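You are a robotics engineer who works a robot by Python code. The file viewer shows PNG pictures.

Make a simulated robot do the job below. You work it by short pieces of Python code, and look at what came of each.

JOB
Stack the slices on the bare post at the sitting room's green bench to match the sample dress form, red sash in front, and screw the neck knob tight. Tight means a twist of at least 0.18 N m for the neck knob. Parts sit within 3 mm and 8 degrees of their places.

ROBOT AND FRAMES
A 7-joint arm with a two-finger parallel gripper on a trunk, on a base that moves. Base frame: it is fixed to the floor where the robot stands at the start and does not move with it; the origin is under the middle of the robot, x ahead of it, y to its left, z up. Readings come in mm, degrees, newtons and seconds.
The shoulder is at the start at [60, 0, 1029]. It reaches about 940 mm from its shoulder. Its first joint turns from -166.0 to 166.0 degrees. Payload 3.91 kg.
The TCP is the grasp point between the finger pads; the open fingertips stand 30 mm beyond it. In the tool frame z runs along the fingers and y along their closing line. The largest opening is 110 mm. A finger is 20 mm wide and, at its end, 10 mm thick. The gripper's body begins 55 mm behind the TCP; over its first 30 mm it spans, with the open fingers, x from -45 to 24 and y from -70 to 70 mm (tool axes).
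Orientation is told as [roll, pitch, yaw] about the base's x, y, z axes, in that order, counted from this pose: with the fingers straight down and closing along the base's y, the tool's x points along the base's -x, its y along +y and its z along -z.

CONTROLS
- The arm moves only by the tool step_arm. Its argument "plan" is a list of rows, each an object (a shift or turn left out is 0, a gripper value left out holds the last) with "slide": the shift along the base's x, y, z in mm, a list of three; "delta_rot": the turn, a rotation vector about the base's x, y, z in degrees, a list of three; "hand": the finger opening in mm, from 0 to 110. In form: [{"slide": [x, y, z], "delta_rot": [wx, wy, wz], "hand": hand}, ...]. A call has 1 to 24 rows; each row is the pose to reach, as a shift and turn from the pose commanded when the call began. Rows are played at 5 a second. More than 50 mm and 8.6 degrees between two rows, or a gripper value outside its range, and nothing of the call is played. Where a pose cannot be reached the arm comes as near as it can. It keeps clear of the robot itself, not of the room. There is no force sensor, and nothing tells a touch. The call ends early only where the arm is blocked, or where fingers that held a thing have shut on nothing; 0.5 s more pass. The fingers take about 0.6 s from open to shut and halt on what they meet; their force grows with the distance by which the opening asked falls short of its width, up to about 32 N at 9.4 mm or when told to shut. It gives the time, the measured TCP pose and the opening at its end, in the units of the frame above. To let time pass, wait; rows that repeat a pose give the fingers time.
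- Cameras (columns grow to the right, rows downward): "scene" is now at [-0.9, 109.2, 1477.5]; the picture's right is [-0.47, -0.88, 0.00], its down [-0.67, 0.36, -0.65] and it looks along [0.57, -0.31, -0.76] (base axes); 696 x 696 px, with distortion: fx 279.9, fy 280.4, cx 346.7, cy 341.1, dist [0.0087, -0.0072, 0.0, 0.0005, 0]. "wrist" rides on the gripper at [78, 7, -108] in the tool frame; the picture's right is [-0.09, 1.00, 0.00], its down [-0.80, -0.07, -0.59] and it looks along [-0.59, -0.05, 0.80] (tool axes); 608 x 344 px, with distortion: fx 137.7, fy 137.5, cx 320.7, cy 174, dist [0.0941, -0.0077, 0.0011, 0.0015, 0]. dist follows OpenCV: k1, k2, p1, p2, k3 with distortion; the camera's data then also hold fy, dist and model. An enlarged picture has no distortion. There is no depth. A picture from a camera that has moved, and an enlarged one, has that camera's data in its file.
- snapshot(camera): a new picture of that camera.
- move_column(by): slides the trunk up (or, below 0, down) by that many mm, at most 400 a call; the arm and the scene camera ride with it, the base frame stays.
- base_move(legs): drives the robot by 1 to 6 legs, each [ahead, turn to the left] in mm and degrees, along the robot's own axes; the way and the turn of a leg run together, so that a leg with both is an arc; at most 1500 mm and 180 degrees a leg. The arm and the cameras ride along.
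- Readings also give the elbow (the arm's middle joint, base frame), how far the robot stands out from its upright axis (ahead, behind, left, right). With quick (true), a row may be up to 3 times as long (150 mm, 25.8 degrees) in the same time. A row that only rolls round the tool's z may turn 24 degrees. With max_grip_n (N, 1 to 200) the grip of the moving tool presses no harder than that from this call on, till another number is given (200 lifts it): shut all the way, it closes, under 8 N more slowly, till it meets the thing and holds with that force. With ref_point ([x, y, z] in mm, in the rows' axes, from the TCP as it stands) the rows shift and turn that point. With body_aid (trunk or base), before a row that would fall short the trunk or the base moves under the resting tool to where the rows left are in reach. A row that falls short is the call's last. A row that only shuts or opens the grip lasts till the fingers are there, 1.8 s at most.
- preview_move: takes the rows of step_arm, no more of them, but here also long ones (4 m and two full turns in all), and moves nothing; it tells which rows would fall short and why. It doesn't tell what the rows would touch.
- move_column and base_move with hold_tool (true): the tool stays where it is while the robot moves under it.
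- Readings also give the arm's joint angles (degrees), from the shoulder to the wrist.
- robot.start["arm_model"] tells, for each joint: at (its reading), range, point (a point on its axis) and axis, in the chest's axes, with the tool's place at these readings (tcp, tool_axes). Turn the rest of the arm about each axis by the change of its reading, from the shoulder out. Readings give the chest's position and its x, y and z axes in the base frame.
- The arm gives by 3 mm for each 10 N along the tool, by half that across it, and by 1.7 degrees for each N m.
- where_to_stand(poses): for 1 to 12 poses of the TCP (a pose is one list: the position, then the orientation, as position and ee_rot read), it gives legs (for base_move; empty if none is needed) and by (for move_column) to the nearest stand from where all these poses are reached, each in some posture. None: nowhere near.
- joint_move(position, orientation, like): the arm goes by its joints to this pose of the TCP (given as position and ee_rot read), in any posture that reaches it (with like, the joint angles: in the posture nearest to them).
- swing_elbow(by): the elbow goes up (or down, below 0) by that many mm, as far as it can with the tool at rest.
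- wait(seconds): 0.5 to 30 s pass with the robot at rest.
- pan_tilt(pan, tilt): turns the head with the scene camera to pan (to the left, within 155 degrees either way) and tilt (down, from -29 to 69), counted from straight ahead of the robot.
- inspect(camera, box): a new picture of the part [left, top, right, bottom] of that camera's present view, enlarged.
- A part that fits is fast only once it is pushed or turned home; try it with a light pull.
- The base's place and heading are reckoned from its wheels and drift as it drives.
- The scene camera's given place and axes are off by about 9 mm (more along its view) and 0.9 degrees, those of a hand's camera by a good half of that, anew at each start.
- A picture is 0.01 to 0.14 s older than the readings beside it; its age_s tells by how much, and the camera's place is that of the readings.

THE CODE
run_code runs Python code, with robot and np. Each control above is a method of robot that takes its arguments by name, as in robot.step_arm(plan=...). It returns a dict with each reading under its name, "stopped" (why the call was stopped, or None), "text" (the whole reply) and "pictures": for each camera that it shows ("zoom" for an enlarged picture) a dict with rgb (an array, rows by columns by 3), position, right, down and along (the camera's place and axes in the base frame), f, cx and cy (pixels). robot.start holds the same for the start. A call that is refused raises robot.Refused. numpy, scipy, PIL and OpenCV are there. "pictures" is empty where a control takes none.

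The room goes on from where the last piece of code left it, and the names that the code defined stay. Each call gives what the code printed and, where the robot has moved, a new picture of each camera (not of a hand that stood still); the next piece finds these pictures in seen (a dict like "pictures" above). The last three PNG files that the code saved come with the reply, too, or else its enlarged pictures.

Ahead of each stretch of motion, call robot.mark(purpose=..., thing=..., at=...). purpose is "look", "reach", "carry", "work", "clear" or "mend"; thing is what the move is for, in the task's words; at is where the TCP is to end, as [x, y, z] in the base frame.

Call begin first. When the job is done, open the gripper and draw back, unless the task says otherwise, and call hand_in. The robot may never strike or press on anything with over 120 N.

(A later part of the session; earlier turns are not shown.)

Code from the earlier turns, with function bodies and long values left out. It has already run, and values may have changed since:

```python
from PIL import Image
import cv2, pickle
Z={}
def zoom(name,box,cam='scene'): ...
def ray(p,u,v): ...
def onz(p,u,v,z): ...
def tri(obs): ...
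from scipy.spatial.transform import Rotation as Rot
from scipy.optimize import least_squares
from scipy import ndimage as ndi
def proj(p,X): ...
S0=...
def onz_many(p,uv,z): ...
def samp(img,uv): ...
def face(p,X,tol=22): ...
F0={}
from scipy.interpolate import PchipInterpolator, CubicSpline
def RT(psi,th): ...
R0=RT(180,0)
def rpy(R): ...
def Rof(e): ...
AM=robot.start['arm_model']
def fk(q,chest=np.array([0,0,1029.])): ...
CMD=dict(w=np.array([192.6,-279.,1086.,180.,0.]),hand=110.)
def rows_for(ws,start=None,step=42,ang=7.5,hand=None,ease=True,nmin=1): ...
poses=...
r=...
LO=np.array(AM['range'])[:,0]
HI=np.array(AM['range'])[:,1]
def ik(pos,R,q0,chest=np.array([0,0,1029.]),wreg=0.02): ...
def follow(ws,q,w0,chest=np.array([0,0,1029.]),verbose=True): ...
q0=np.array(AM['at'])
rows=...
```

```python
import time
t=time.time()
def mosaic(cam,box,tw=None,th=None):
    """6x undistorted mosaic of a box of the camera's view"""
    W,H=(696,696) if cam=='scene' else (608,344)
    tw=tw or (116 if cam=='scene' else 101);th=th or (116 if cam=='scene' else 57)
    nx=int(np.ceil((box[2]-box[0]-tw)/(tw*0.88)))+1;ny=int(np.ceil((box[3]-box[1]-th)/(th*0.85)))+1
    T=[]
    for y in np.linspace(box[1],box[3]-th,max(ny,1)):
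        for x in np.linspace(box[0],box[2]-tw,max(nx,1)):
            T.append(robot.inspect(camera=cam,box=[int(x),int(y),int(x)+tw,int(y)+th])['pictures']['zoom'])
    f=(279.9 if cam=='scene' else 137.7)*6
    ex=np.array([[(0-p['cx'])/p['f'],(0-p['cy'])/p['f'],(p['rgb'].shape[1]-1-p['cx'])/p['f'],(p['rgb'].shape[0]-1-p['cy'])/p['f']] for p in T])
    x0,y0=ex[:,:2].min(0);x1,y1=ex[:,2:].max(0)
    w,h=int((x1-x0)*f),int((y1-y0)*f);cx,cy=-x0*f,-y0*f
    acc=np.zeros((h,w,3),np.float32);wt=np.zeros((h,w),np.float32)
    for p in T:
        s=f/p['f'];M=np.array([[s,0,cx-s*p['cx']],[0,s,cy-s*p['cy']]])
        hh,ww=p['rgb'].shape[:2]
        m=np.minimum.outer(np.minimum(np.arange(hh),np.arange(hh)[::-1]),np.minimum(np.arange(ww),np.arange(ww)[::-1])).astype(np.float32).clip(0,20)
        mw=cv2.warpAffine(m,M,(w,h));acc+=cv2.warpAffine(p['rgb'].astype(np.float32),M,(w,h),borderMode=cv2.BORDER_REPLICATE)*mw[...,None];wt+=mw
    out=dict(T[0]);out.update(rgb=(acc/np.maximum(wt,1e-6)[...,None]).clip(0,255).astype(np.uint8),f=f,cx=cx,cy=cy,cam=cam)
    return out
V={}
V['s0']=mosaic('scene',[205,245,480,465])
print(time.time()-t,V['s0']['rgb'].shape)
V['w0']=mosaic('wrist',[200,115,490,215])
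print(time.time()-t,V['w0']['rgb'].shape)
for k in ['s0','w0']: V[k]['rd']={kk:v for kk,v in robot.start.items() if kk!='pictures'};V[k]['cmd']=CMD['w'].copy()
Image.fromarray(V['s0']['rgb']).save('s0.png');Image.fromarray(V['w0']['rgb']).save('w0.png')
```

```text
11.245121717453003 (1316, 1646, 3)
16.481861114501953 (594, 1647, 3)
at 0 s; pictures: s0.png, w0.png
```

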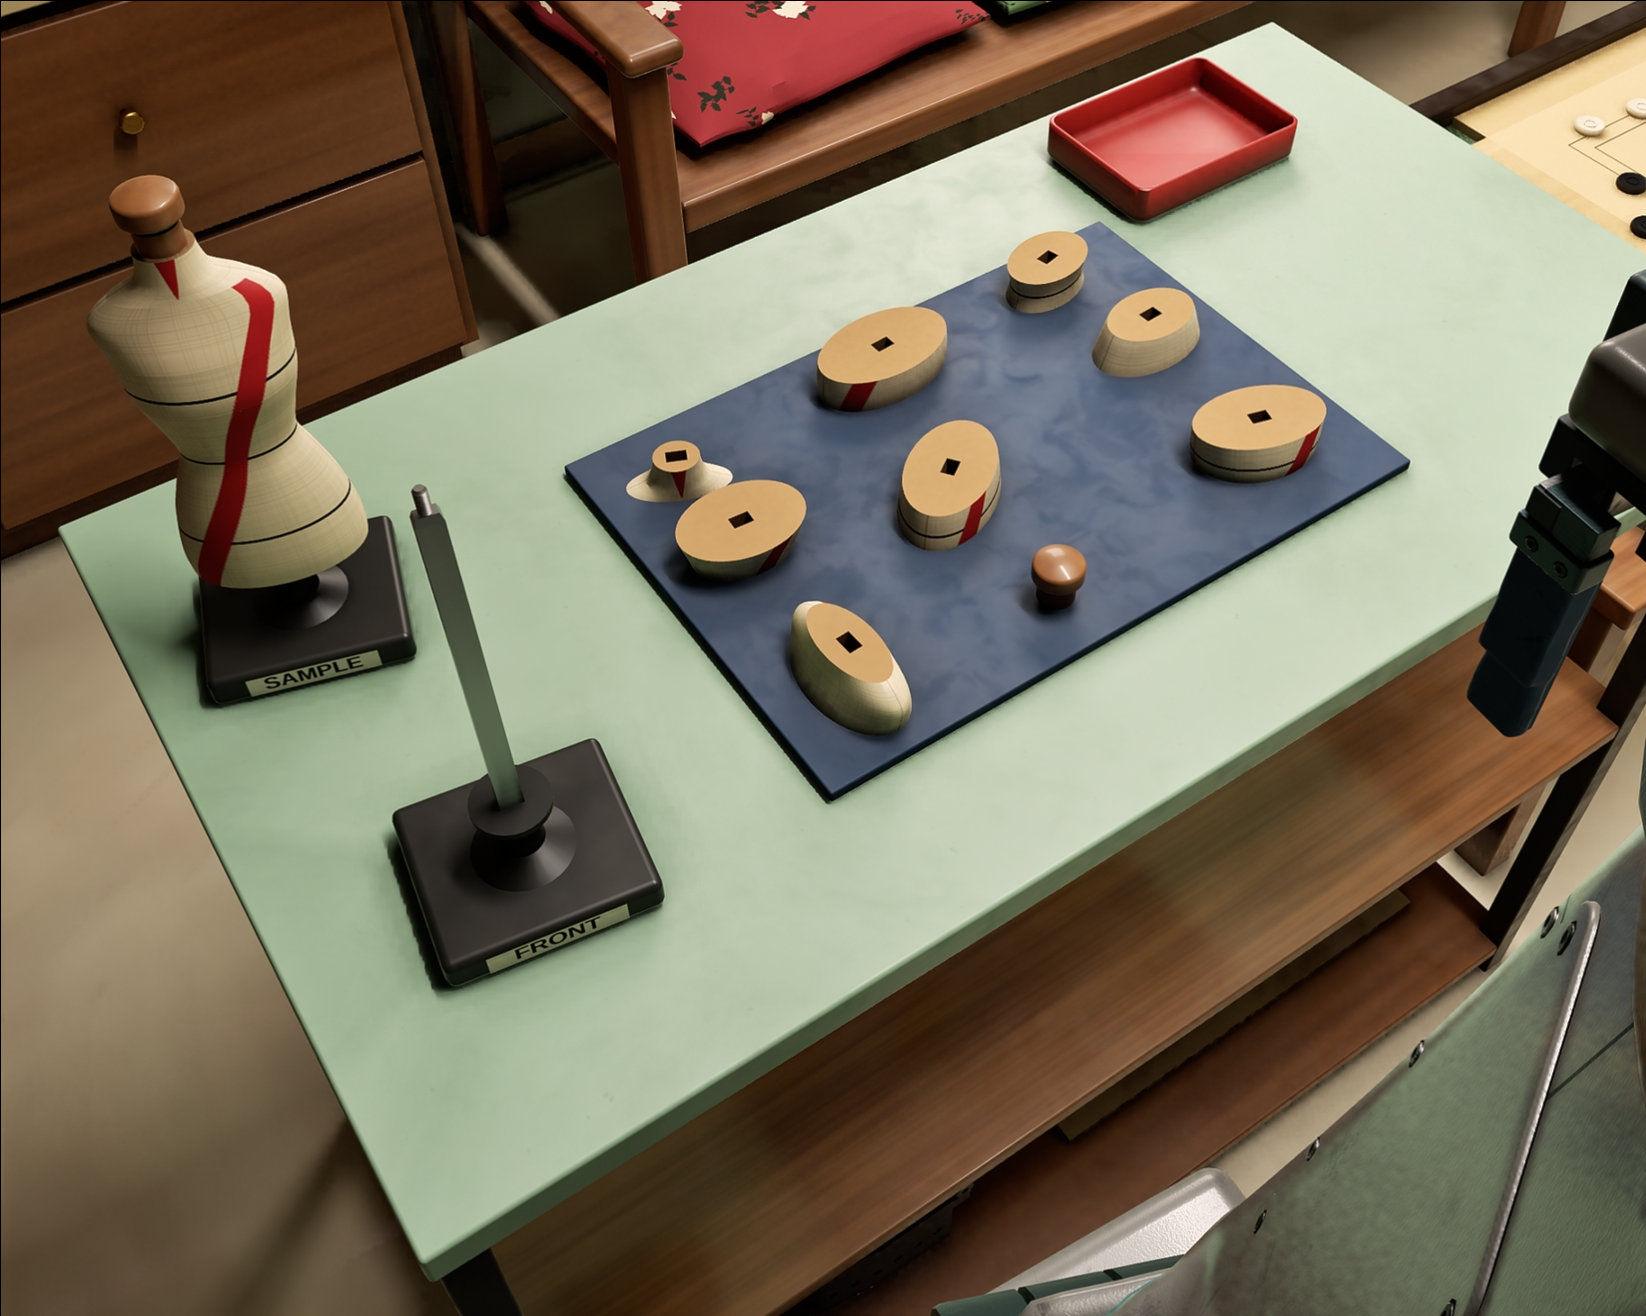

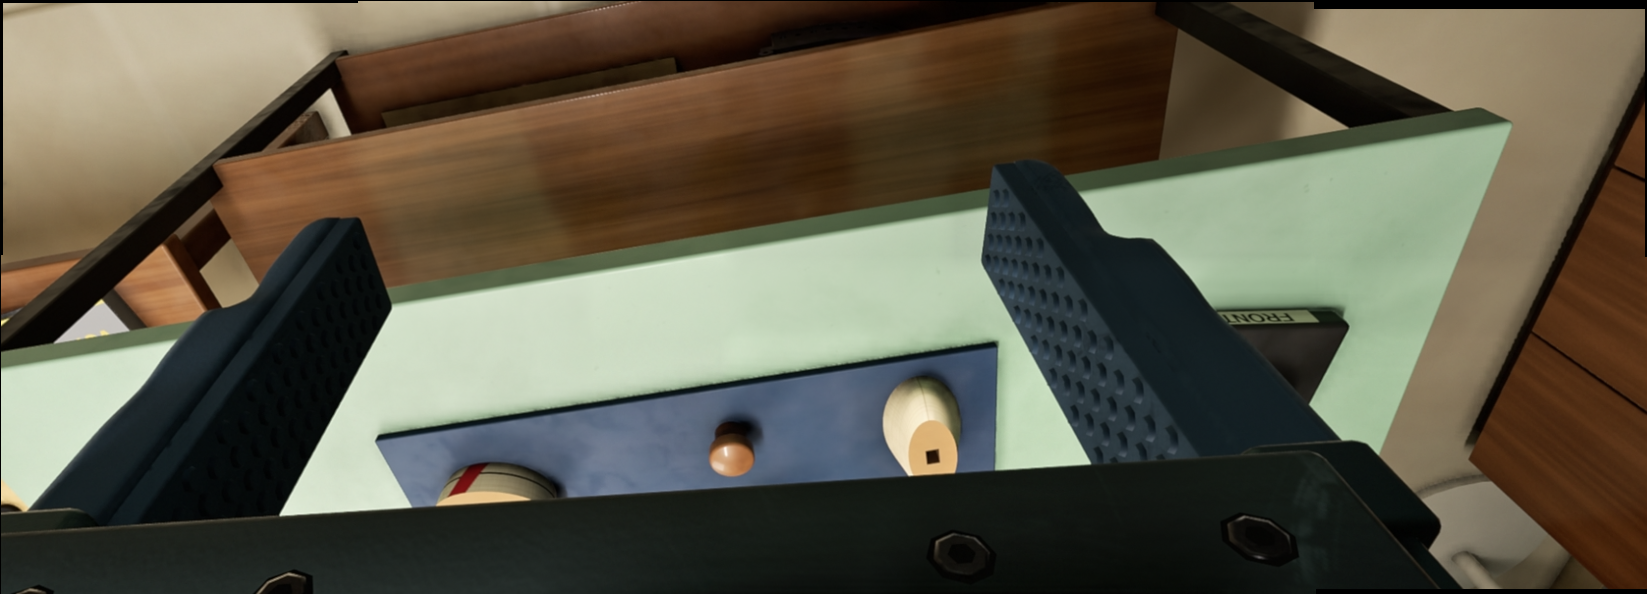

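```python
LOG=[]
def go(ws,hand=None,step=42,ang=7.5,ease=True,nmin=1,check=True,**kw):
    rows,P=rows_for(ws,hand=hand,step=step,ang=ang,ease=ease,nmin=nmin)
    assert len(rows)<=24,len(rows)
    if check:
        t=robot.preview_move(plan=rows)['text']
        assert t.startswith('every row is in reach'),t
    r=robot.step_arm(plan=rows,**kw)
    CMD['w']=P[-1].copy()
    if hand is not None: CMD['hand']=hand
    return rep(r)
def rep(r):
    CMD['rd']={k:v for k,v in r.items() if k!='pictures'};LOG.append((CMD['w'].copy(),CMD['rd']))
    dr=Rot.from_matrix(Rof(r['ee_rot'])@RT(*CMD['w'][3:]).T).as_rotvec(degrees=True)
    print('t',r['time_s'],'stopped',r['stopped'],'cmd',CMD['w'],'dpos',np.array(r['position'])-CMD['w'][:3],'drot',dr,'gap',r['finger_gap'],'\n  q',r['joint angles'],'chest',r['chest position'],'elbow',r['elbow'])
    return r
def cap(name,cam,box=None):
    box=box or ([205,245,480,465] if cam=='scene' else [130,20,510,215])
    V[name]=mosaic(cam,box);V[name]['rd']=CMD['rd'];V[name]['cmd']=CMD['w'].copy();return V[name]
def show(p,name='v.png',mx=1400):
    im=p['rgb'] if isinstance(p,dict) else p
    s=min(1,mx/max(im.shape[:2]));Image.fromarray(cv2.resize(im,None,fx=s,fy=s,interpolation=cv2.INTER_AREA)).save(name);print(name,'scale',s,im.shape)
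robot.mark(purpose='reach',thing='bottom slice',at=[671,-262,790])
r=go([[530,-255,1010,222,32]],hand=80)
print(r['text'])
show(cap('w1','wrist'))
```

```text
t 2.6 stopped None cmd [ 530. -255. 1010.  222.   32.] dpos [ 1.   0.6 -0.5] drot [ 0.19  0.04 -0.11] gap 80.2 
  q [3.1, 38.0, -23.6, 81.9, -14.8, 76.9, -60.6] chest [-0.3, 0.4, 1027.8] elbow [320.1, -27.4, 1308.0]
time_s: 2.6
position: [531.0, -254.4, 1009.5]
ee_rot: [0.2, 31.9, 42.0]
finger_gap: 80.2
joint angles: [3.1, 38.0, -23.6, 81.9, -14.8, 76.9, -60.6]
elbow: [320.1, -27.4, 1308.0]
joints allow a turn about the tool's z of: [290.0, -120.0]
trunk travel left (down, up): [-474.0, 136.0]
robot x, y, heading: [-2.3, -0.6, 0.1]
stands out: [670.0, 250.0, 258.0, 307.0]
chest position: [-0.3, 0.4, 1027.8]
chest axes: [[1.0, 0.0, 0.0], [0.0, 1.0, 0.0], [0.0, 0.0, 1.0]]
head pan, tilt: [-28.3, 49.3]
v.png scale 0.6657156443176415 (1110, 2103, 3)
at 3 s; pictures: scene, wrist, v.png
```

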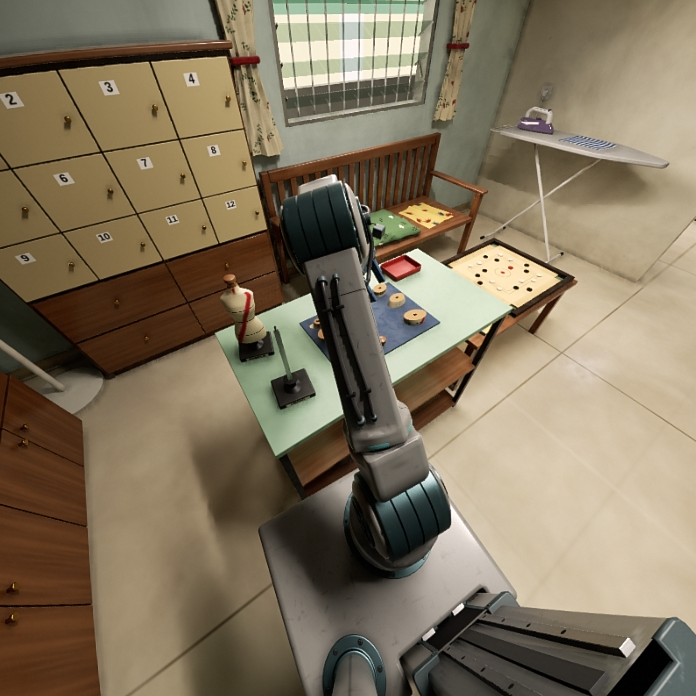

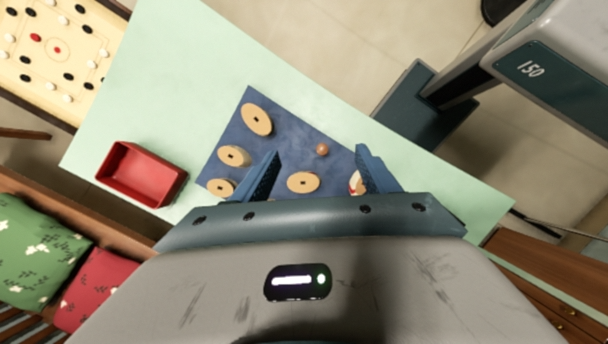

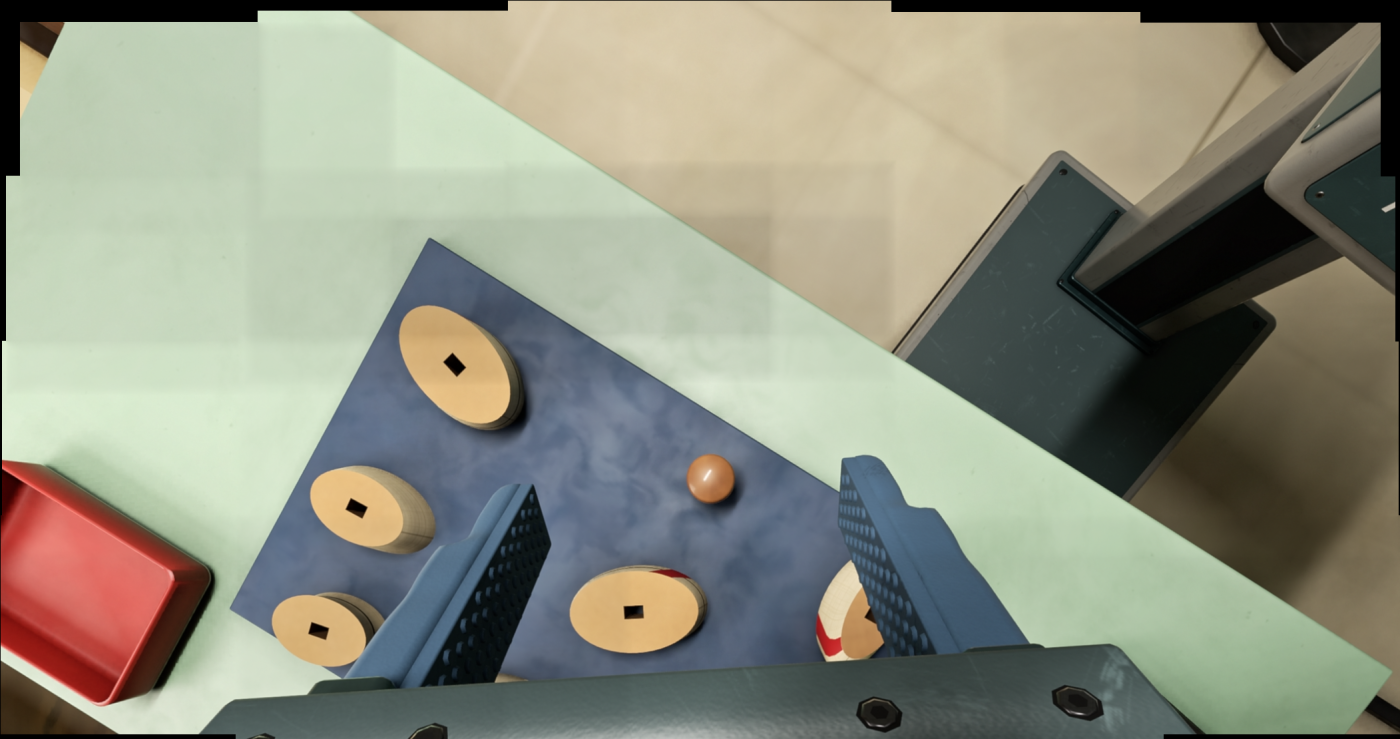

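```python
def gray(p,ch=None):
    k='g%s'%ch
    if k not in p:
        g=p['rgb'].astype(np.float32);g=g.mean(2) if ch is None else g[...,ch]
        p[k]=cv2.GaussianBlur(g,(0,0),0.6)
    return p[k]
def edge_pts(g,a,b,w=4,sign=0,lo=0.2,hi=0.8,n=None):
    a=np.array(a,float);b=np.array(b,float);L=np.linalg.norm(b-a);d=(b-a)/L;nr=np.array([d[1],-d[0]])
    n=n or int(max(5,min(60,L*(hi-lo))))
    t=np.linspace(lo,hi,n);s=np.arange(-w,w+.01,0.25)
    P=a+t[:,None,None]*(b-a)+s[None,:,None]*nr
    G=np.gradient(samp(g,P),axis=1);G=np.abs(G) if sign==0 else G*sign
    G=ndi.gaussian_filter1d(G,2,axis=1)
    out=[]
    for i in range(n):
        j=G[i].argmax();sl=slice(max(0,j-6),j+7);ww=np.maximum(G[i,sl]-0.4*G[i,j],0)
        out.append(a+t[i]*(b-a)+nr*(ww@s[sl])/max(ww.sum(),1e-9))
    return np.array(out)
def fitline(P):
    vx,vy,x,y=cv2.fitLine(P.astype(np.float32),cv2.DIST_HUBER,0.5,0.001,0.001).ravel().astype(float)
    return np.array([vy,-vx,vx*y-vy*x])
def isect(l,m):
    c=np.cross(l,m);return c[:2]/c[2]
def rect(c,yaw,a=6.4,b=4.4):
    t=np.radians(yaw);u=np.array([np.cos(t),np.sin(t),0]);v=np.array([-np.sin(t),np.cos(t),0])
    return np.array([np.array(c)+sa*a*u+sb*b*v for sa,sb in [(1,1),(-1,1),(-1,-1),(1,-1)]])
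def find_quad(p,Q,search=40,dark=True):
    g=gray(p,0);Q=np.array(Q,float);c=Q.mean(0)
    if search:
        r=int(np.abs(Q-c).max()*1.5)+2
        T=np.full((2*r+1,2*r+1),200,np.uint8);cv2.fillConvexPoly(T,((Q-c+r)*16).round().astype(np.int32),20,cv2.LINE_AA,4)
        if not dark: T=220-T
        pad=r+search
        W=cv2.getRectSubPix(g,(2*pad+1,2*pad+1),(float(c[0]),float(c[1])))
        m=cv2.matchTemplate(W,T.astype(np.float32),cv2.TM_CCOEFF_NORMED);_,sc,_,loc=cv2.minMaxLoc(m)
        Q=Q+np.array(loc)-search
    else: sc=1
    for it in range(3):
        c=Q.mean(0);L=[]
        for i in range(4):
            a,b=Q[i],Q[(i+1)%4];d=b-a;nr=np.array([d[1],-d[0]]);sg=np.sign(nr@((a+b)/2-c))*(1 if dark else -1)
            L.append(fitline(edge_pts(g,a,b,w=max(3,np.linalg.norm(d)*0.12) if it==0 else 3,sign=sg)))
        Q=np.array([isect(L[i-1],L[i]) for i in range(4)])
    return Q,sc
def corner(p,c,e1,e2,L=60,w=4,ch=None,s1=0,s2=0):
    g=gray(p,ch);c=np.array(c,float)
    d1=np.array(e1)-c;d2=np.array(e2)-c;d1/=np.linalg.norm(d1);d2/=np.linalg.norm(d2)
    l1=fitline(edge_pts(g,c,c+d1*L,w=w,lo=0.12,hi=1,sign=s1));l2=fitline(edge_pts(g,c,c+d2*L,w=w,lo=0.12,hi=1,sign=s2))
    return isect(l1,l2)
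def crops(items,r=40,sc=4,cols=4,name='c.png'):
    T=[]
    for lab,p,pts in items:
        pts=np.atleast_2d(pts);c=pts.mean(0).round()
        M=np.array([[sc,0,(r-c[0])*sc],[0,sc,(r-c[1])*sc]],float)
        im=cv2.warpAffine(p['rgb'],M,(2*r*sc,2*r*sc),flags=cv2.INTER_CUBIC)
        for q in pts: cv2.drawMarker(im,tuple(int(x) for x in ((q-c+r)*sc).round()),(255,0,255),cv2.MARKER_CROSS,9,1)
        cv2.putText(im,lab,(4,16),0,0.55,(255,255,0),2);T.append(im)
    while len(T)%cols: T.append(T[0]*0)
    Image.fromarray(np.vstack([np.hstack(T[i:i+cols]) for i in range(0,len(T),cols)])).save(name)
YAW=dict(A=72,B=92,C=189.3,D=130.5,E=99,F=288,G=278.5,H=80.3)  # long axis = front-90
OBS={}
it=[]
for v,names in [('s0','ABCDEFGH'),('w0','C'),('w1','DFGH')]:
    for n in names:
        Q,sc=find_quad(V[v],proj(V[v],rect(S0[n],YAW[n])),search=70 if v!='s0' else 8)
        OBS[v,n]=Q;it.append((v+n+' %.2f'%sc,V[v],Q))
k=1/0.66572
man=[('s0','m0',(830,794)),('s0','m1',(1410,461)),('s0','m2',(1099,222)),('s0','m3',(565,467)),('w0','m0',(997,346)),('w0','m1',(376,440)),('w1','m1',(430*k,238*k)),('w1','m2',(230*k,608*k)),('s0','t0',(421,1264)),('w0','t0',(1511,123)),('w1','t0',(1389*k,667*k))]
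it+=[(v+n,V[v],np.array(q)) for v,n,q in man]
crops(it,r=28,sc=4,cols=6)
zoom('cam',[345,200,403,258])
```

```text
at 3 s; pictures: c.png
```

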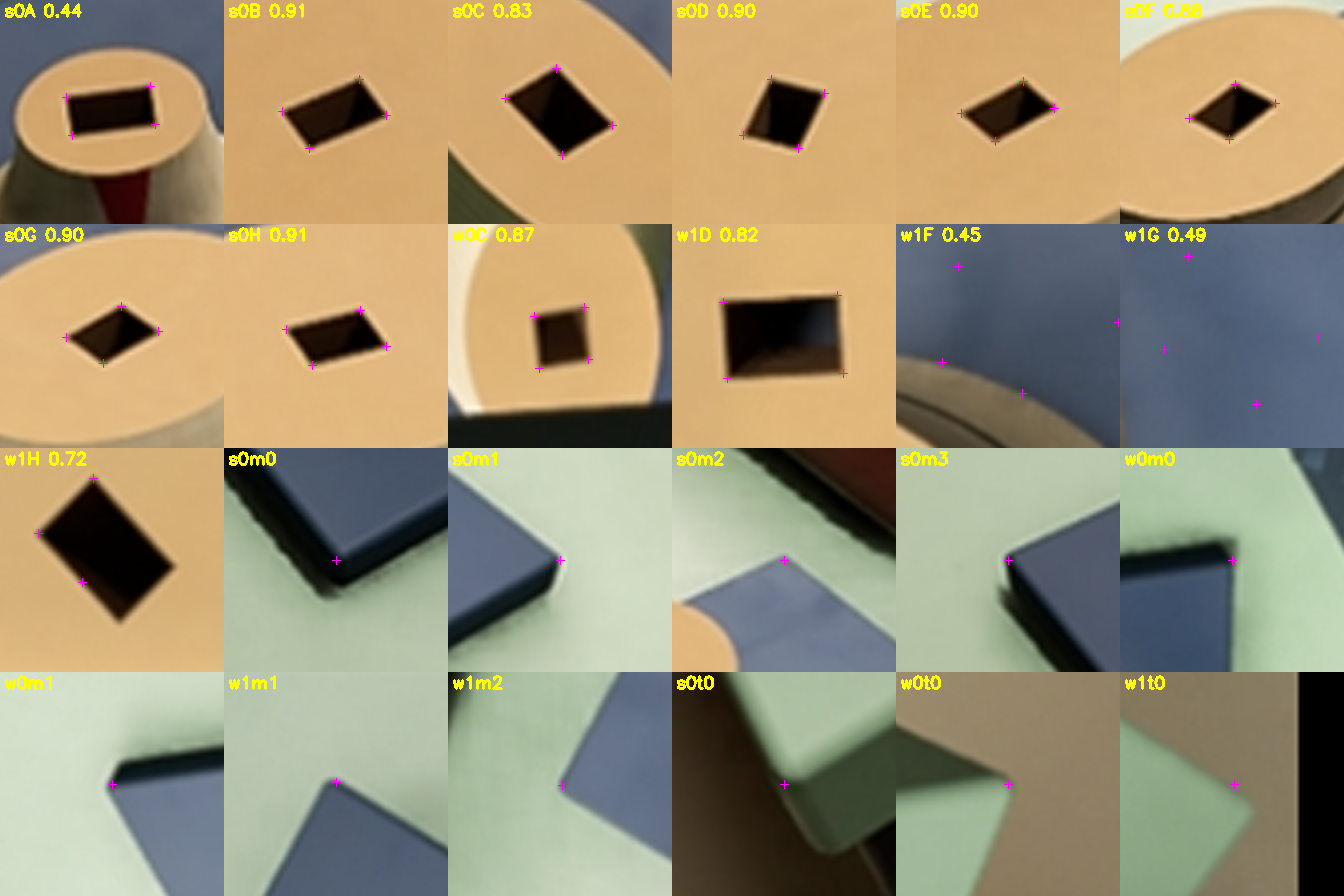

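```python
it=[]
for n,c in dict(F=(318,631),G=(356,508),H=(454,364)).items():
    Q=proj(V['w1'],rect(S0[n],YAW[n]));print(n,Q.mean(0),np.array(c)*k);Q=Q-Q.mean(0)+np.array(c)*k
    Q,sc=find_quad(V['w1'],Q,search=8);OBS['w1',n]=Q;it.append((n+' %.2f'%sc,V['w1'],Q))
PT={('s0','m0'):(830,794.3),('s0','m1'):(1410,461),('s0','m2'):(1099,221),('s0','m3'):(565,465.6),('w0','m0'):(997.3,346.2),('w0','m1'):(375,440.5),('w1','m1'):(430*k-1.5,238*k),('w1','m2'):(230*k-.7,608*k+.5),('s0','t0'):(422,1265),('w0','t0'):(1512,123),('w1','t0'):(1389*k+5.3,667*k+5.8)}
def campose(v,x):
    p=V[v];R=np.c_[p['right'],p['down'],p['along']];U,_,W=np.linalg.svd(R);R=U@W
    d=x['cs'] if p['cam']=='scene' else x['cw']
    o=p['position']+R@d[:3];R=R@Rot.from_rotvec(d[3:],degrees=True).as_matrix()
    e=x.get('e'+v)
    if e is not None:
        c=np.array(p['rd']['position']) if p['cam']=='wrist' else o
        E=Rot.from_rotvec(e[3:],degrees=True).as_matrix();o=c+E@(o-c)+e[:3];R=E@R
    return dict(position=o,right=R[:,0],down=R[:,1],along=R[:,2],f=p['f'],cx=p['cx'],cy=p['cy'],rgb=p['rgb'])
X=dict(cs=np.zeros(6),cw=np.zeros(6),ztop=np.array([790.]),zmat=np.array([764.]),hole=np.array([6.4,4.4]))
for n in 'ABCDEFGH': X[n]=np.r_[S0[n][:2],0,YAW[n]]
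for n,q in dict(m0=(417,-105),m1=(460,-518),m2=(739,-484),m3=(694,-74)).items(): X[n]=np.array(q,float)
X['t0']=np.array([310,152,756.])
def P3(n,x):
    if n in 'ABCDEFGH': return np.r_[x[n][:2],x['ztop'][0]+x[n][2]]
    return np.r_[x[n],x['zmat']] if len(x[n])==2 else x[n]
EXTRA=[]
def resid(x,det=False):
    C={v:campose(v,x) for v in set(a for a,b in OBS)|set(a for a,b in PT)};out={}
    for (v,n),Q in OBS.items(): out[v,n]=(proj(C[v],rect(P3(n,x),x[n][3],*x['hole']))-Q).ravel()/0.7
    for (v,n),q in PT.items(): out[v,n]=(proj(C[v],P3(n,x))[0]-q)/(1.5 if n[0]=='t' and n!='tip' else 0.7)
    out['cs']=x['cs']/[6,6,10,.6,.6,.6];out['cw']=x['cw']/[3.5,3.5,6,.35,.35,.35]
    for kk in x:
        if kk[0]=='e' and kk[1:] in V: out[kk]=x[kk]/[.5,.5,.5,.1,.1,.1]
    out['dz']=np.array([x[n][2]/(0.2 if n!='A' else 5) for n in 'ABCDEFGH'])
    m=[x['m%d'%i] for i in range(4)]
    out['matrect']=np.r_[m[0]+m[2]-m[1]-m[3],np.linalg.norm(m[0]-m[2])-np.linalg.norm(m[1]-m[3])]/0.2
    for f in EXTRA: out[f.__name__]=f(x)
    return out if det else np.concatenate(list(out.values()))
def solve(verbose=True):
    global X,SD
    for v in set(a for a,b in OBS)|set(a for a,b in PT):
        if V[v]['cam']=='wrist' and 'e'+v not in X: X['e'+v]=np.zeros(6)
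    keys=list(X);ix=np.cumsum([0]+[len(X[k]) for k in keys])
    un=lambda z:{k:z[ix[i]:ix[i+1]] for i,k in enumerate(keys)}
    s=least_squares(lambda z:resid(un(z)),np.concatenate([X[k] for k in keys]),loss='soft_l1',f_scale=2,x_scale='jac')
    X=un(s.x);SD=un(np.sqrt(np.diag(np.linalg.pinv(s.jac.T@s.jac))))
    print('cost',round(s.cost,1),'n',len(s.fun))
    if verbose:
        for k in keys: print(k,X[k],'+-',SD[k])
    print('big:',{k:round(float(np.abs(v).max()),1) for k,v in resid(X,True).items() if np.abs(v).max()>1.5})
solve()
crops(it,r=28);show(Z['cam'],'v.png')
```

```text
F [569.16 904.52] [477.68 947.85]
G [620.59 728.  ] [534.76 763.08]
H [758.01 519.76] [681.97 546.78]
cost 26.5 n 161
cs [ -3.32 -12.25  -1.58   0.95  -0.23   1.32] +- [3.42 2.62 6.31 0.12 0.2  0.28]
cw [-0.59  3.23  6.04  0.24 -0.28  0.63] +- [3.19 2.28 4.4  0.17 0.14 0.31]
ztop [792.37] +- [3.79]
zmat [762.05] +- [3.76]
hole [6.17 4.14] +- [0.07 0.06]
A [ 688.24 -139.37    0.27   70.69] +- [5.7  3.58 4.88 2.03]
B [ 622.53 -149.31    0.     90.89] +- [2.73 2.96 0.2  1.88]
C [ 512.4  -158.37    0.2   187.88] +- [2.19 2.79 0.23 1.35]
D [ 599.27 -275.31   -0.11  130.13] +- [2.63 3.08 0.21 1.03]
E [ 714.44 -295.5     0.     98.97] +- [3.32 3.46 0.2  2.1 ]
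F [ 735.52 -433.86   -0.01  288.35] +- [3.7  3.91 0.2  1.11]
G [ 653.71 -458.17   -0.1   278.94] +- [3.35 3.82 0.2  1.09]
H [ 542.05 -457.41    0.03   79.29] +- [2.86 3.65 0.19 1.03]
m0 [ 450.08 -112.74] +- [2.02 2.72]
m1 [ 486.54 -536.34] +- [2.97 4.02]
m2 [ 781.07 -511.01] +- [4.16 4.4 ]
m3 [744.63 -87.4 ] +- [3.68 3.35]
t0 [330.13 153.67 753.59] +- [2.3  3.17 4.06]
ew1 [-0.03  0.15 -0.04 -0.05 -0.06 -0.03] +- [0.5  0.5  0.49 0.09 0.1  0.09]
ew0 [-0.02 -0.15 -0.    0.06  0.04  0.02] +- [0.5  0.5  0.49 0.09 0.1  0.09]
big: {('s0', 'm1'): 2.0, ('s0', 'm2'): 2.0, ('w0', 'm0'): 2.2, ('w0', 't0'): 1.5, 'cs': 2.2, 'cw': 1.8}
v.png scale 1 (696, 696, 3)
at 3 s; pictures: c.png, v.png
```

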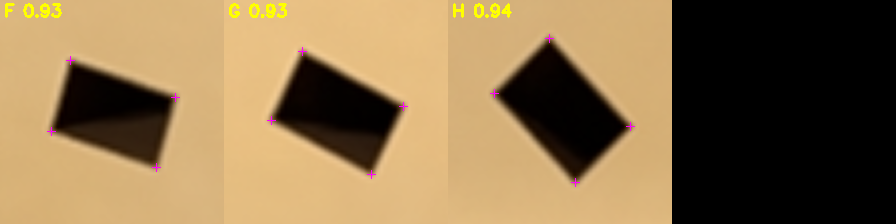

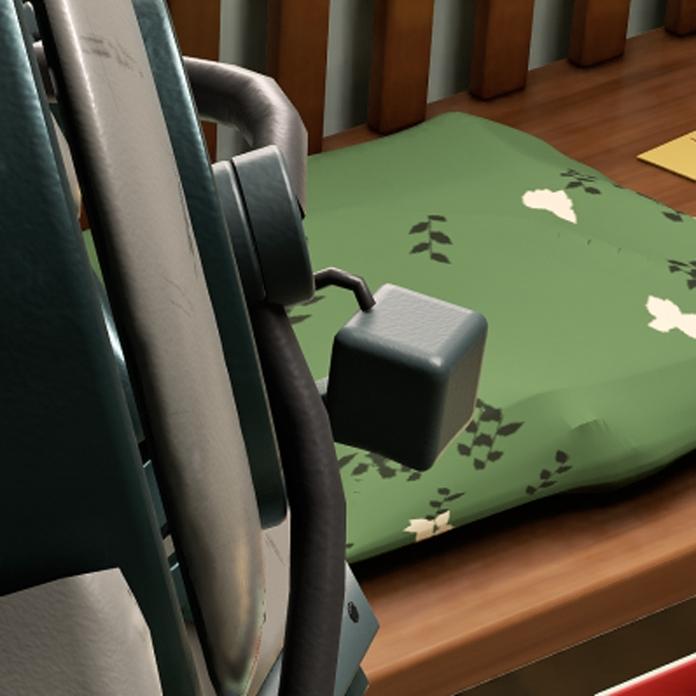

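```python
FT={'w0':(109.8,[(359,219),(392,304),(994,165),(982,261)]),'w1':(80.2,[(533*k,485*k),(551*k,543*k),(842*k,459*k),(838*k,522*k)])}
# nominal camera in tool
def cam_in_tool_nom(v):
    p=V[v];Rt=Rof(p['rd']['ee_rot']);R=np.c_[p['right'],p['down'],p['along']]
    return Rt.T@(p['position']-np.array(p['rd']['position'])),Rt.T@R
for v in ['w0','w1']: print(cam_in_tool_nom(v)[0],np.round(cam_in_tool_nom(v)[1]*1000).T.ravel())
crops([(v+str(i),V[v],np.array(q)) for v in FT for i,q in enumerate(FT[v][1])],r=20,sc=7)
```

```text
[  77.6     5.31 -106.41] [ -89.  996.   -3. -800.  -74. -595. -593.  -50.  804.]
[  79.49    5.71 -107.99] [ -87.  996.   -2. -802.  -71. -594. -592.  -51.  805.]
at 3 s; pictures: c.png
```

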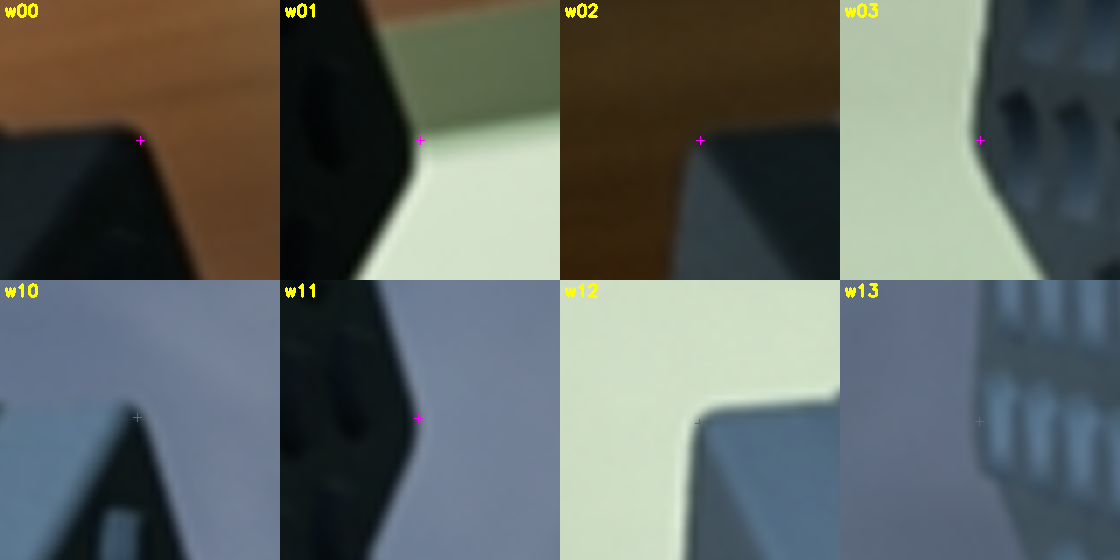

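```python
FT={'w0':(110,np.array([(358.3,217),(392.3,306.5),(993.5,164),(981,263)])),'w1':(80,np.array(FT['w1'][1])+[(0,-2.2),(.7,2),(0,-1),(-.7,5.5)])}
def cam_in_cmd(v):
    p=V[v];Rt=RT(*p['cmd'][3:]);R=np.c_[p['right'],p['down'],p['along']]
    return Rt.T@(p['position']-p['cmd'][:3]),Rt.T@R
for v in ['w0','w1']:
    print(cam_in_cmd(v)[0],np.round(cam_in_cmd(v)[1]*10000).T.ravel())
    p=V[v];pp,RR,_=fk(p['rd']['joint angles'],np.array(p['rd']['chest position']));print(' fk',pp,RR.T@(p['position']-pp))
CN_p=np.array([78.4,6.6,-107.8]);CN_R=Rot.from_matrix(np.array([cam_in_cmd(v)[1] for v in ['w0','w1']])).mean().as_matrix()
def camtool(v,x):
    p=V[v] if isinstance(v,str) else v;d=x['cw'];o=CN_p+CN_R@d[:3];R=CN_R@Rot.from_rotvec(d[3:],degrees=True).as_matrix()
    return dict(position=o,right=R[:,0],down=R[:,1],along=R[:,2],f=p['f'],cx=p['cx'],cy=p['cy'],rgb=p['rgb'])
X['fing']=np.array([10.,30.])
def fingers(x):
    w,z=x['fing'];o=[]
    for v,(g,q) in FT.items():
        o.append((proj(camtool(v,x),[[w,-g/2,z],[-w,-g/2,z],[w,g/2,z],[-w,g/2,z]])-q).ravel()/1.5)
    return np.r_[np.concatenate(o),(z-30)/0.7]
EXTRA=[fingers]
solve()
cs=campose('s0',X)
for uv in [(393,815),(596,739),(664,893),(449,973)]: print('base',onz(cs,*uv,X['zmat'][0]+11))
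for z in [1020,1040,1060,1080]: print('tip',onz(cs,419,490,z),'sample knob',onz(cs,145,195,z))
```

```text
[  78.4    5.5 -107.2] [ -892.  9960.   -15. -8004.  -725. -5950. -5928.  -519.  8037.]
 fk [ 192.28 -278.64 1084.87] [  78.1     5.14 -108.32]
[  78.44    5.11 -108.05] [ -873.  9962.   -53. -8005.  -732. -5950. -5931.  -477.  8037.]
 fk [ 530.86 -253.25 1007.67] [  80.9     4.8  -109.29]
cost 38.3 n 178
cs [ 1.52 -7.66  5.09  0.97 -0.55  0.79] +- [2.48 1.97 2.41 0.11 0.14 0.13]
cw [ 5.09  1.98  9.61  0.3  -0.36 -0.02] +- [0.41 0.58 0.66 0.13 0.14 0.11]
ztop [793.09] +- [1.35]
zmat [763.38] +- [1.46]
hole [6.1  4.09] +- [0.06 0.06]
A [ 680.4  -135.13    0.25   71.37] +- [4.99 1.99 4.87 2.  ]
B [ 615.65 -145.65    0.     91.56] +- [1.19 0.97 0.2  1.86]
C [ 506.91 -155.64    0.27  188.47] +- [0.93 0.92 0.26 1.38]
D [ 594.36 -270.65   -0.18  130.78] +- [0.89 0.84 0.22 1.  ]
E [ 708.17 -289.18    0.     99.64] +- [1.37 1.05 0.2  2.07]
F [ 730.68 -425.81   -0.01  289.02] +- [1.42 1.18 0.2  1.06]
G [ 650.19 -450.75   -0.09  279.6 ] +- [1.17 1.17 0.2  1.04]
H [ 539.89 -451.23    0.04   79.94] +- [0.92 1.12 0.19 0.99]
m0 [ 444.88 -111.46] +- [1.13 1.05]
m1 [ 485.93 -529.91] +- [1.06 1.43]
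m2 [ 776.33 -501.46] +- [1.84 1.49]
m3 [735.29 -83.01] +- [1.94 1.18]
t0 [324.17 150.18 753.35] +- [1.34 1.7  1.91]
ew1 [-0.02  0.69 -0.08 -0.02 -0.04 -0.05] +- [0.5  0.61 0.47 0.09 0.09 0.09]
ew0 [-0.02 -0.64  0.06  0.04  0.04 -0.09] +- [0.5  0.6  0.47 0.09 0.1  0.09]
fing [ 9.6  29.58] +- [0.12 0.73]
big: {('s0', 'm0'): 1.7, ('s0', 'm1'): 1.9, ('s0', 'm2'): 2.1, ('w0', 'm0'): 1.8, ('w0', 't0'): 2.5, 'cs': 1.6, 'cw': 1.6, 'fingers': 2.8}
base [534.11  89.55 774.38]
base [527.78 -17.81 774.38]
base [426.93 -10.79 774.38]
base [436.74  94.59 774.38]
tip [ 489.09   38.06 1020.  ] sample knob [ 736.72   86.22 1020.  ]
tip [ 468.04   40.92 1040.  ] sample knob [ 704.88   86.98 1040.  ]
tip [ 446.99   43.77 1060.  ] sample knob [ 673.03   87.73 1060.  ]
tip [ 425.94   46.63 1080.  ] sample knob [ 641.18   88.49 1080.  ]
at 3 s; pictures: none, as the robot has not moved
```

```python
TH=50.
def grasp_pose(c,psi,th=TH,s=19.,h=18.,zb=None):
    zb=X['zmat'][0] if zb is None else zb
    return np.r_[np.r_[c[:2],zb+h]-RT(psi,th)[:,2]*s,psi,th]
def up(w,dz): return np.array(w,float)+[0,0,dz,0,0]
g=grasp_pose(X['E'],279.6);print(g)
robot.mark(purpose='reach',thing='bottom slice',at=g[:3].tolist())
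r=go([up(g,130)+[-25,5,0,-8,-2],up(g,62)])
show(cap('w2','wrist'))
```

```text
[ 705.75 -274.83  793.59  279.6    50.  ]
t 5.1 stopped None cmd [ 705.75 -274.83  855.59  279.6    50.  ] dpos [-0.15 -0.97  0.51] drot [ 0.04  0.33 -0.28] gap 80.2 
  q [-2.7, 61.7, -24.4, 72.4, -42.5, 40.7, -74.9] chest [-0.3, 0.4, 1028.3] elbow [412.0, 0.2, 1179.9]
v.png scale 0.6657156443176415 (1110, 2103, 3)
at 5 s; pictures: scene, wrist, v.png
```

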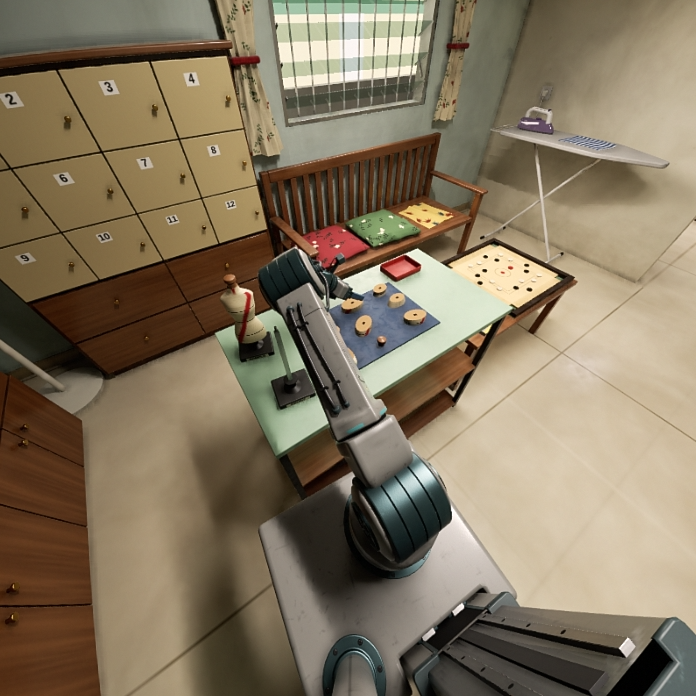

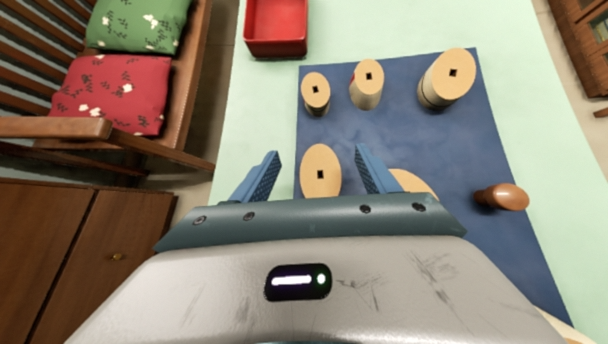

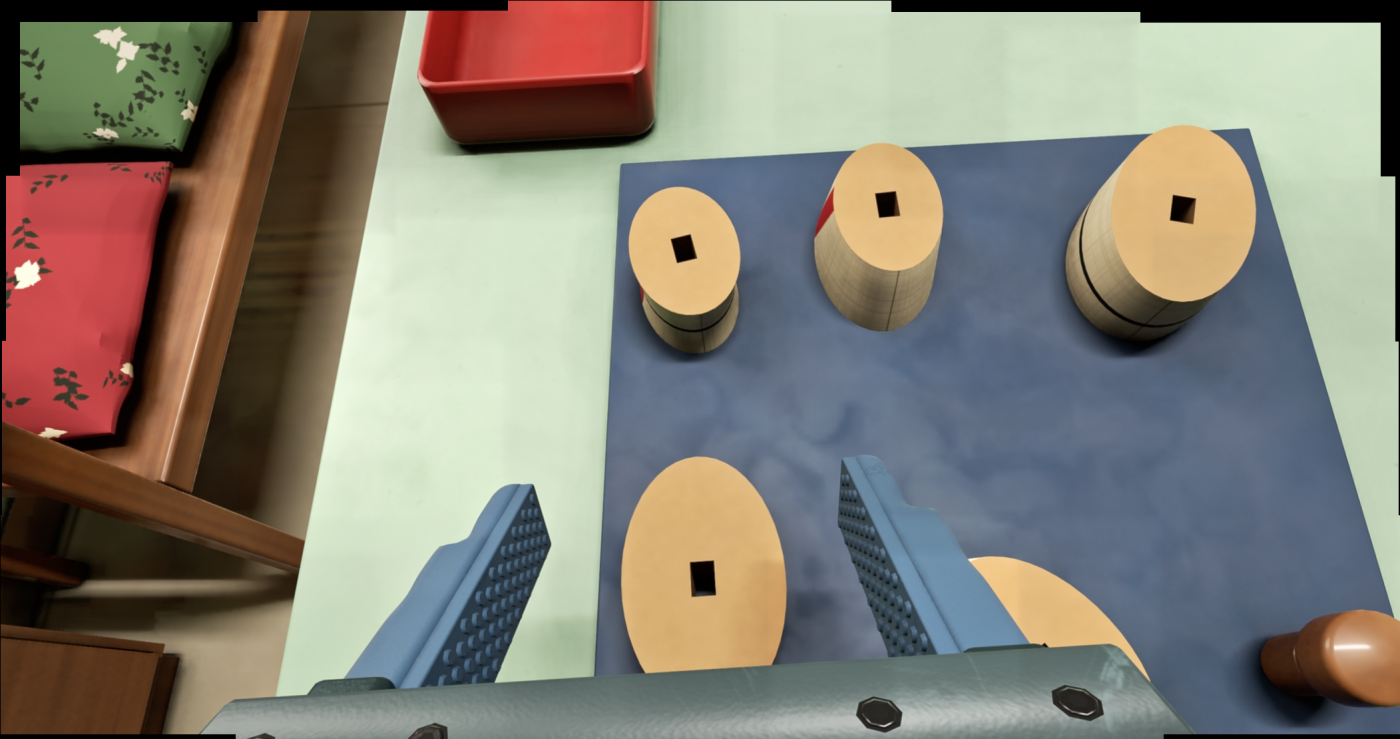

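```python
def add_holes(v,names,search=25):
    it=[];c=campose(v,X)
    for n in names:
        Q0=proj(c,rect(P3(n,X),X[n][3],*X['hole']));Q,sc=find_quad(V[v],Q0,search=search)
        print(n,'score %.2f'%sc,'shift',(Q-Q0).mean(0));OBS[v,n]=Q;it.append((v+n,V[v],Q))
    return it
def add_mat(v,i,seed=None):
    c=campose(v,X);m=[proj(c,P3('m%d'%(j%4),X)*0.1+0.9*P3('m%d'%i,X))[0] for j in (i,i+1,i-1)]
    d=0 if seed is None else np.array(seed)-m[0]
    q=corner(V[v],m[0]+d,m[1]+d,m[2]+d,L=50,w=6);print('m',i,'shift',q-m[0]);PT[v,'m%d'%i]=q;return [(v+'m%d'%i,V[v],q)]
it=add_holes('w2','EFGH')+add_mat('w2',1,(1248*k,129*k))+add_mat('w2',2,(621*k,164*k))
crops(it,r=40,sc=3,cols=6);print(cam_in_cmd('w2')[0],np.round(cam_in_cmd('w2')[1]*10000).T.ravel())
solve()
cap('s2','scene',[290,235,406,351]);show(V['s2'])
```

```text
E score 0.97 shift [1.49 7.13]
F score 0.97 shift [ 0.5  15.11]
G score 0.96 shift [-5.69 16.8 ]
H score 0.96 shift [-10.03  15.18]
m 1 shift [-1.02 11.07]
m 2 shift [6.23 8.2 ]
[  78.23    6.41 -106.54] [ -870.  9962.   -60. -7997.  -734. -5959. -5941.  -470.  8031.]
cost 57.3 n 220
cs [-0.37 -6.81  3.53  0.86 -0.45  0.7 ] +- [2.32 1.74 1.96 0.1  0.12 0.11]
cw [ 4.95  2.42  9.88  0.53 -0.3  -0.08] +- [0.32 0.49 0.57 0.1  0.1  0.1 ]
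ztop [789.72] +- [0.95]
zmat [762.54] +- [1.07]
hole [6.14 4.14] +- [0.04 0.04]
A [ 680.39 -134.23    0.07   71.43] +- [4.82 1.85 4.87 1.98]
B [ 615.41 -144.8     0.     91.6 ] +- [0.71 0.72 0.2  1.84]
C [ 506.52 -154.89    0.35  188.54] +- [0.67 0.74 0.3  1.43]
D [ 594.04 -270.11   -0.09  130.78] +- [0.45 0.69 0.2  0.98]
E [ 708.05 -288.99    0.03   99.44] +- [0.5  0.66 0.19 0.62]
F [ 731.06 -425.9    -0.13  289.1 ] +- [0.65 0.87 0.19 0.64]
G [ 650.56 -451.35   -0.53  279.71] +- [0.57 0.86 0.23 0.64]
H [ 539.38 -451.82    0.3    80.08] +- [0.55 0.87 0.22 0.59]
m0 [ 442.6  -110.24] +- [0.78 0.93]
m1 [ 484.71 -529.46] +- [0.69 1.11]
m2 [ 774.62 -500.41] +- [0.91 1.08]
m3 [732.53 -81.16] +- [1.06 0.86]
t0 [322.31 151.99 751.47] +- [1.15 1.4  1.73]
ew1 [ 0.16  1.67 -0.8   0.02 -0.01 -0.08] +- [0.42 0.64 0.53 0.09 0.08 0.07]
ew0 [-0.19 -0.74  0.12 -0.01  0.09 -0.04] +- [0.5  0.62 0.48 0.08 0.1  0.08]
fing [ 9.59 29.82] +- [0.12 0.62]
ew2 [-0.   -0.26  0.56  0.02 -0.01  0.01] +- [0.46 0.48 0.54 0.09 0.08 0.08]
big: {('w0', 'C'): 1.8, ('s0', 'm0'): 2.6, ('s0', 'm1'): 1.7, ('w0', 'm0'): 4.5, ('w0', 't0'): 2.7, ('w2', 'm2'): 2.7, 'cw': 1.6, 'ew1': 3.3, 'dz': 2.6, 'fingers': 2.6}
v.png scale 1 (695, 695, 3)
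at 5 s; pictures: c.png, v.png
```

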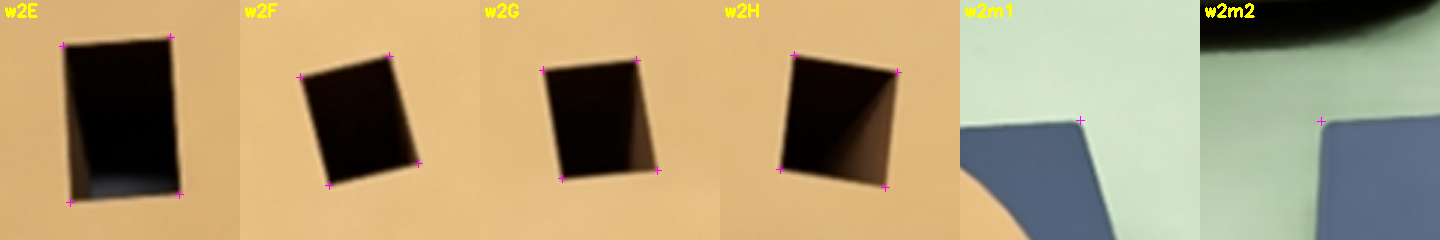

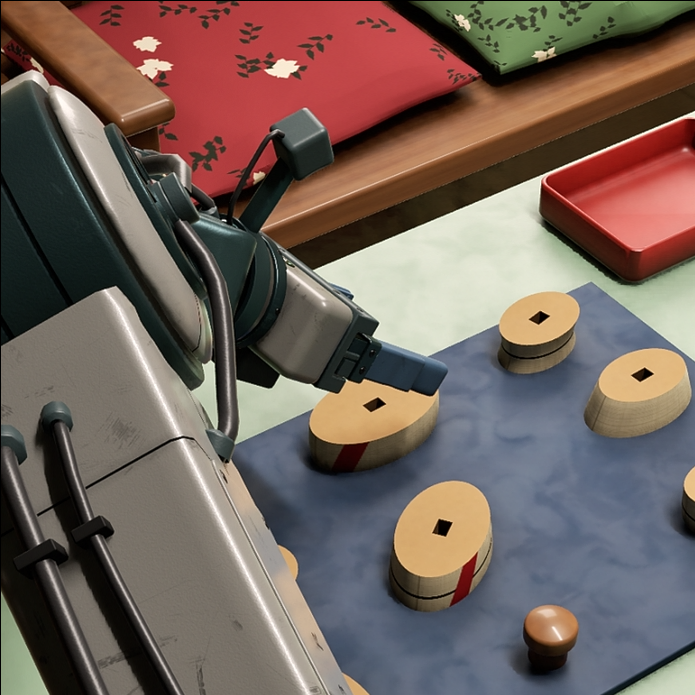

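```python
def grip(h,**kw):
    r=robot.step_arm(plan=[dict(hand=float(h))],**kw);CMD['hand']=h;return rep(r)
g=grasp_pose(X['E'],279.5);print(g)
r=go([g],step=25)
r=grip(0,max_grip_n=14)
show(cap('w3','wrist'))
```

```text
[ 705.65 -274.64  792.76  279.5    50.  ]
t 6.2 stopped None cmd [ 705.65 -274.64  792.76  279.5    50.  ] dpos [-0.75 -0.46  2.54] drot [ 0.1   0.02 -0.2 ] gap 80.2 
  q [-2.9, 68.5, -25.3, 70.4, -43.2, 37.9, -69.8] chest [0.4, 1.3, 1029.3] elbow [425.5, 1.3, 1136.7]
t 8.0 stopped None cmd [ 705.65 -274.64  792.76  279.5    50.  ] dpos [-0.65  0.44  3.64] drot [-0.29 -0.11 -0.12] gap 56.8 
  q [-3.3, 68.5, -25.7, 70.9, -43.5, 37.5, -69.3] chest [0.4, 1.3, 1029.2] elbow [426.9, 5.3, 1136.2]
v.png scale 0.6657156443176415 (1110, 2103, 3)
at 8 s; pictures: scene, wrist, v.png
```

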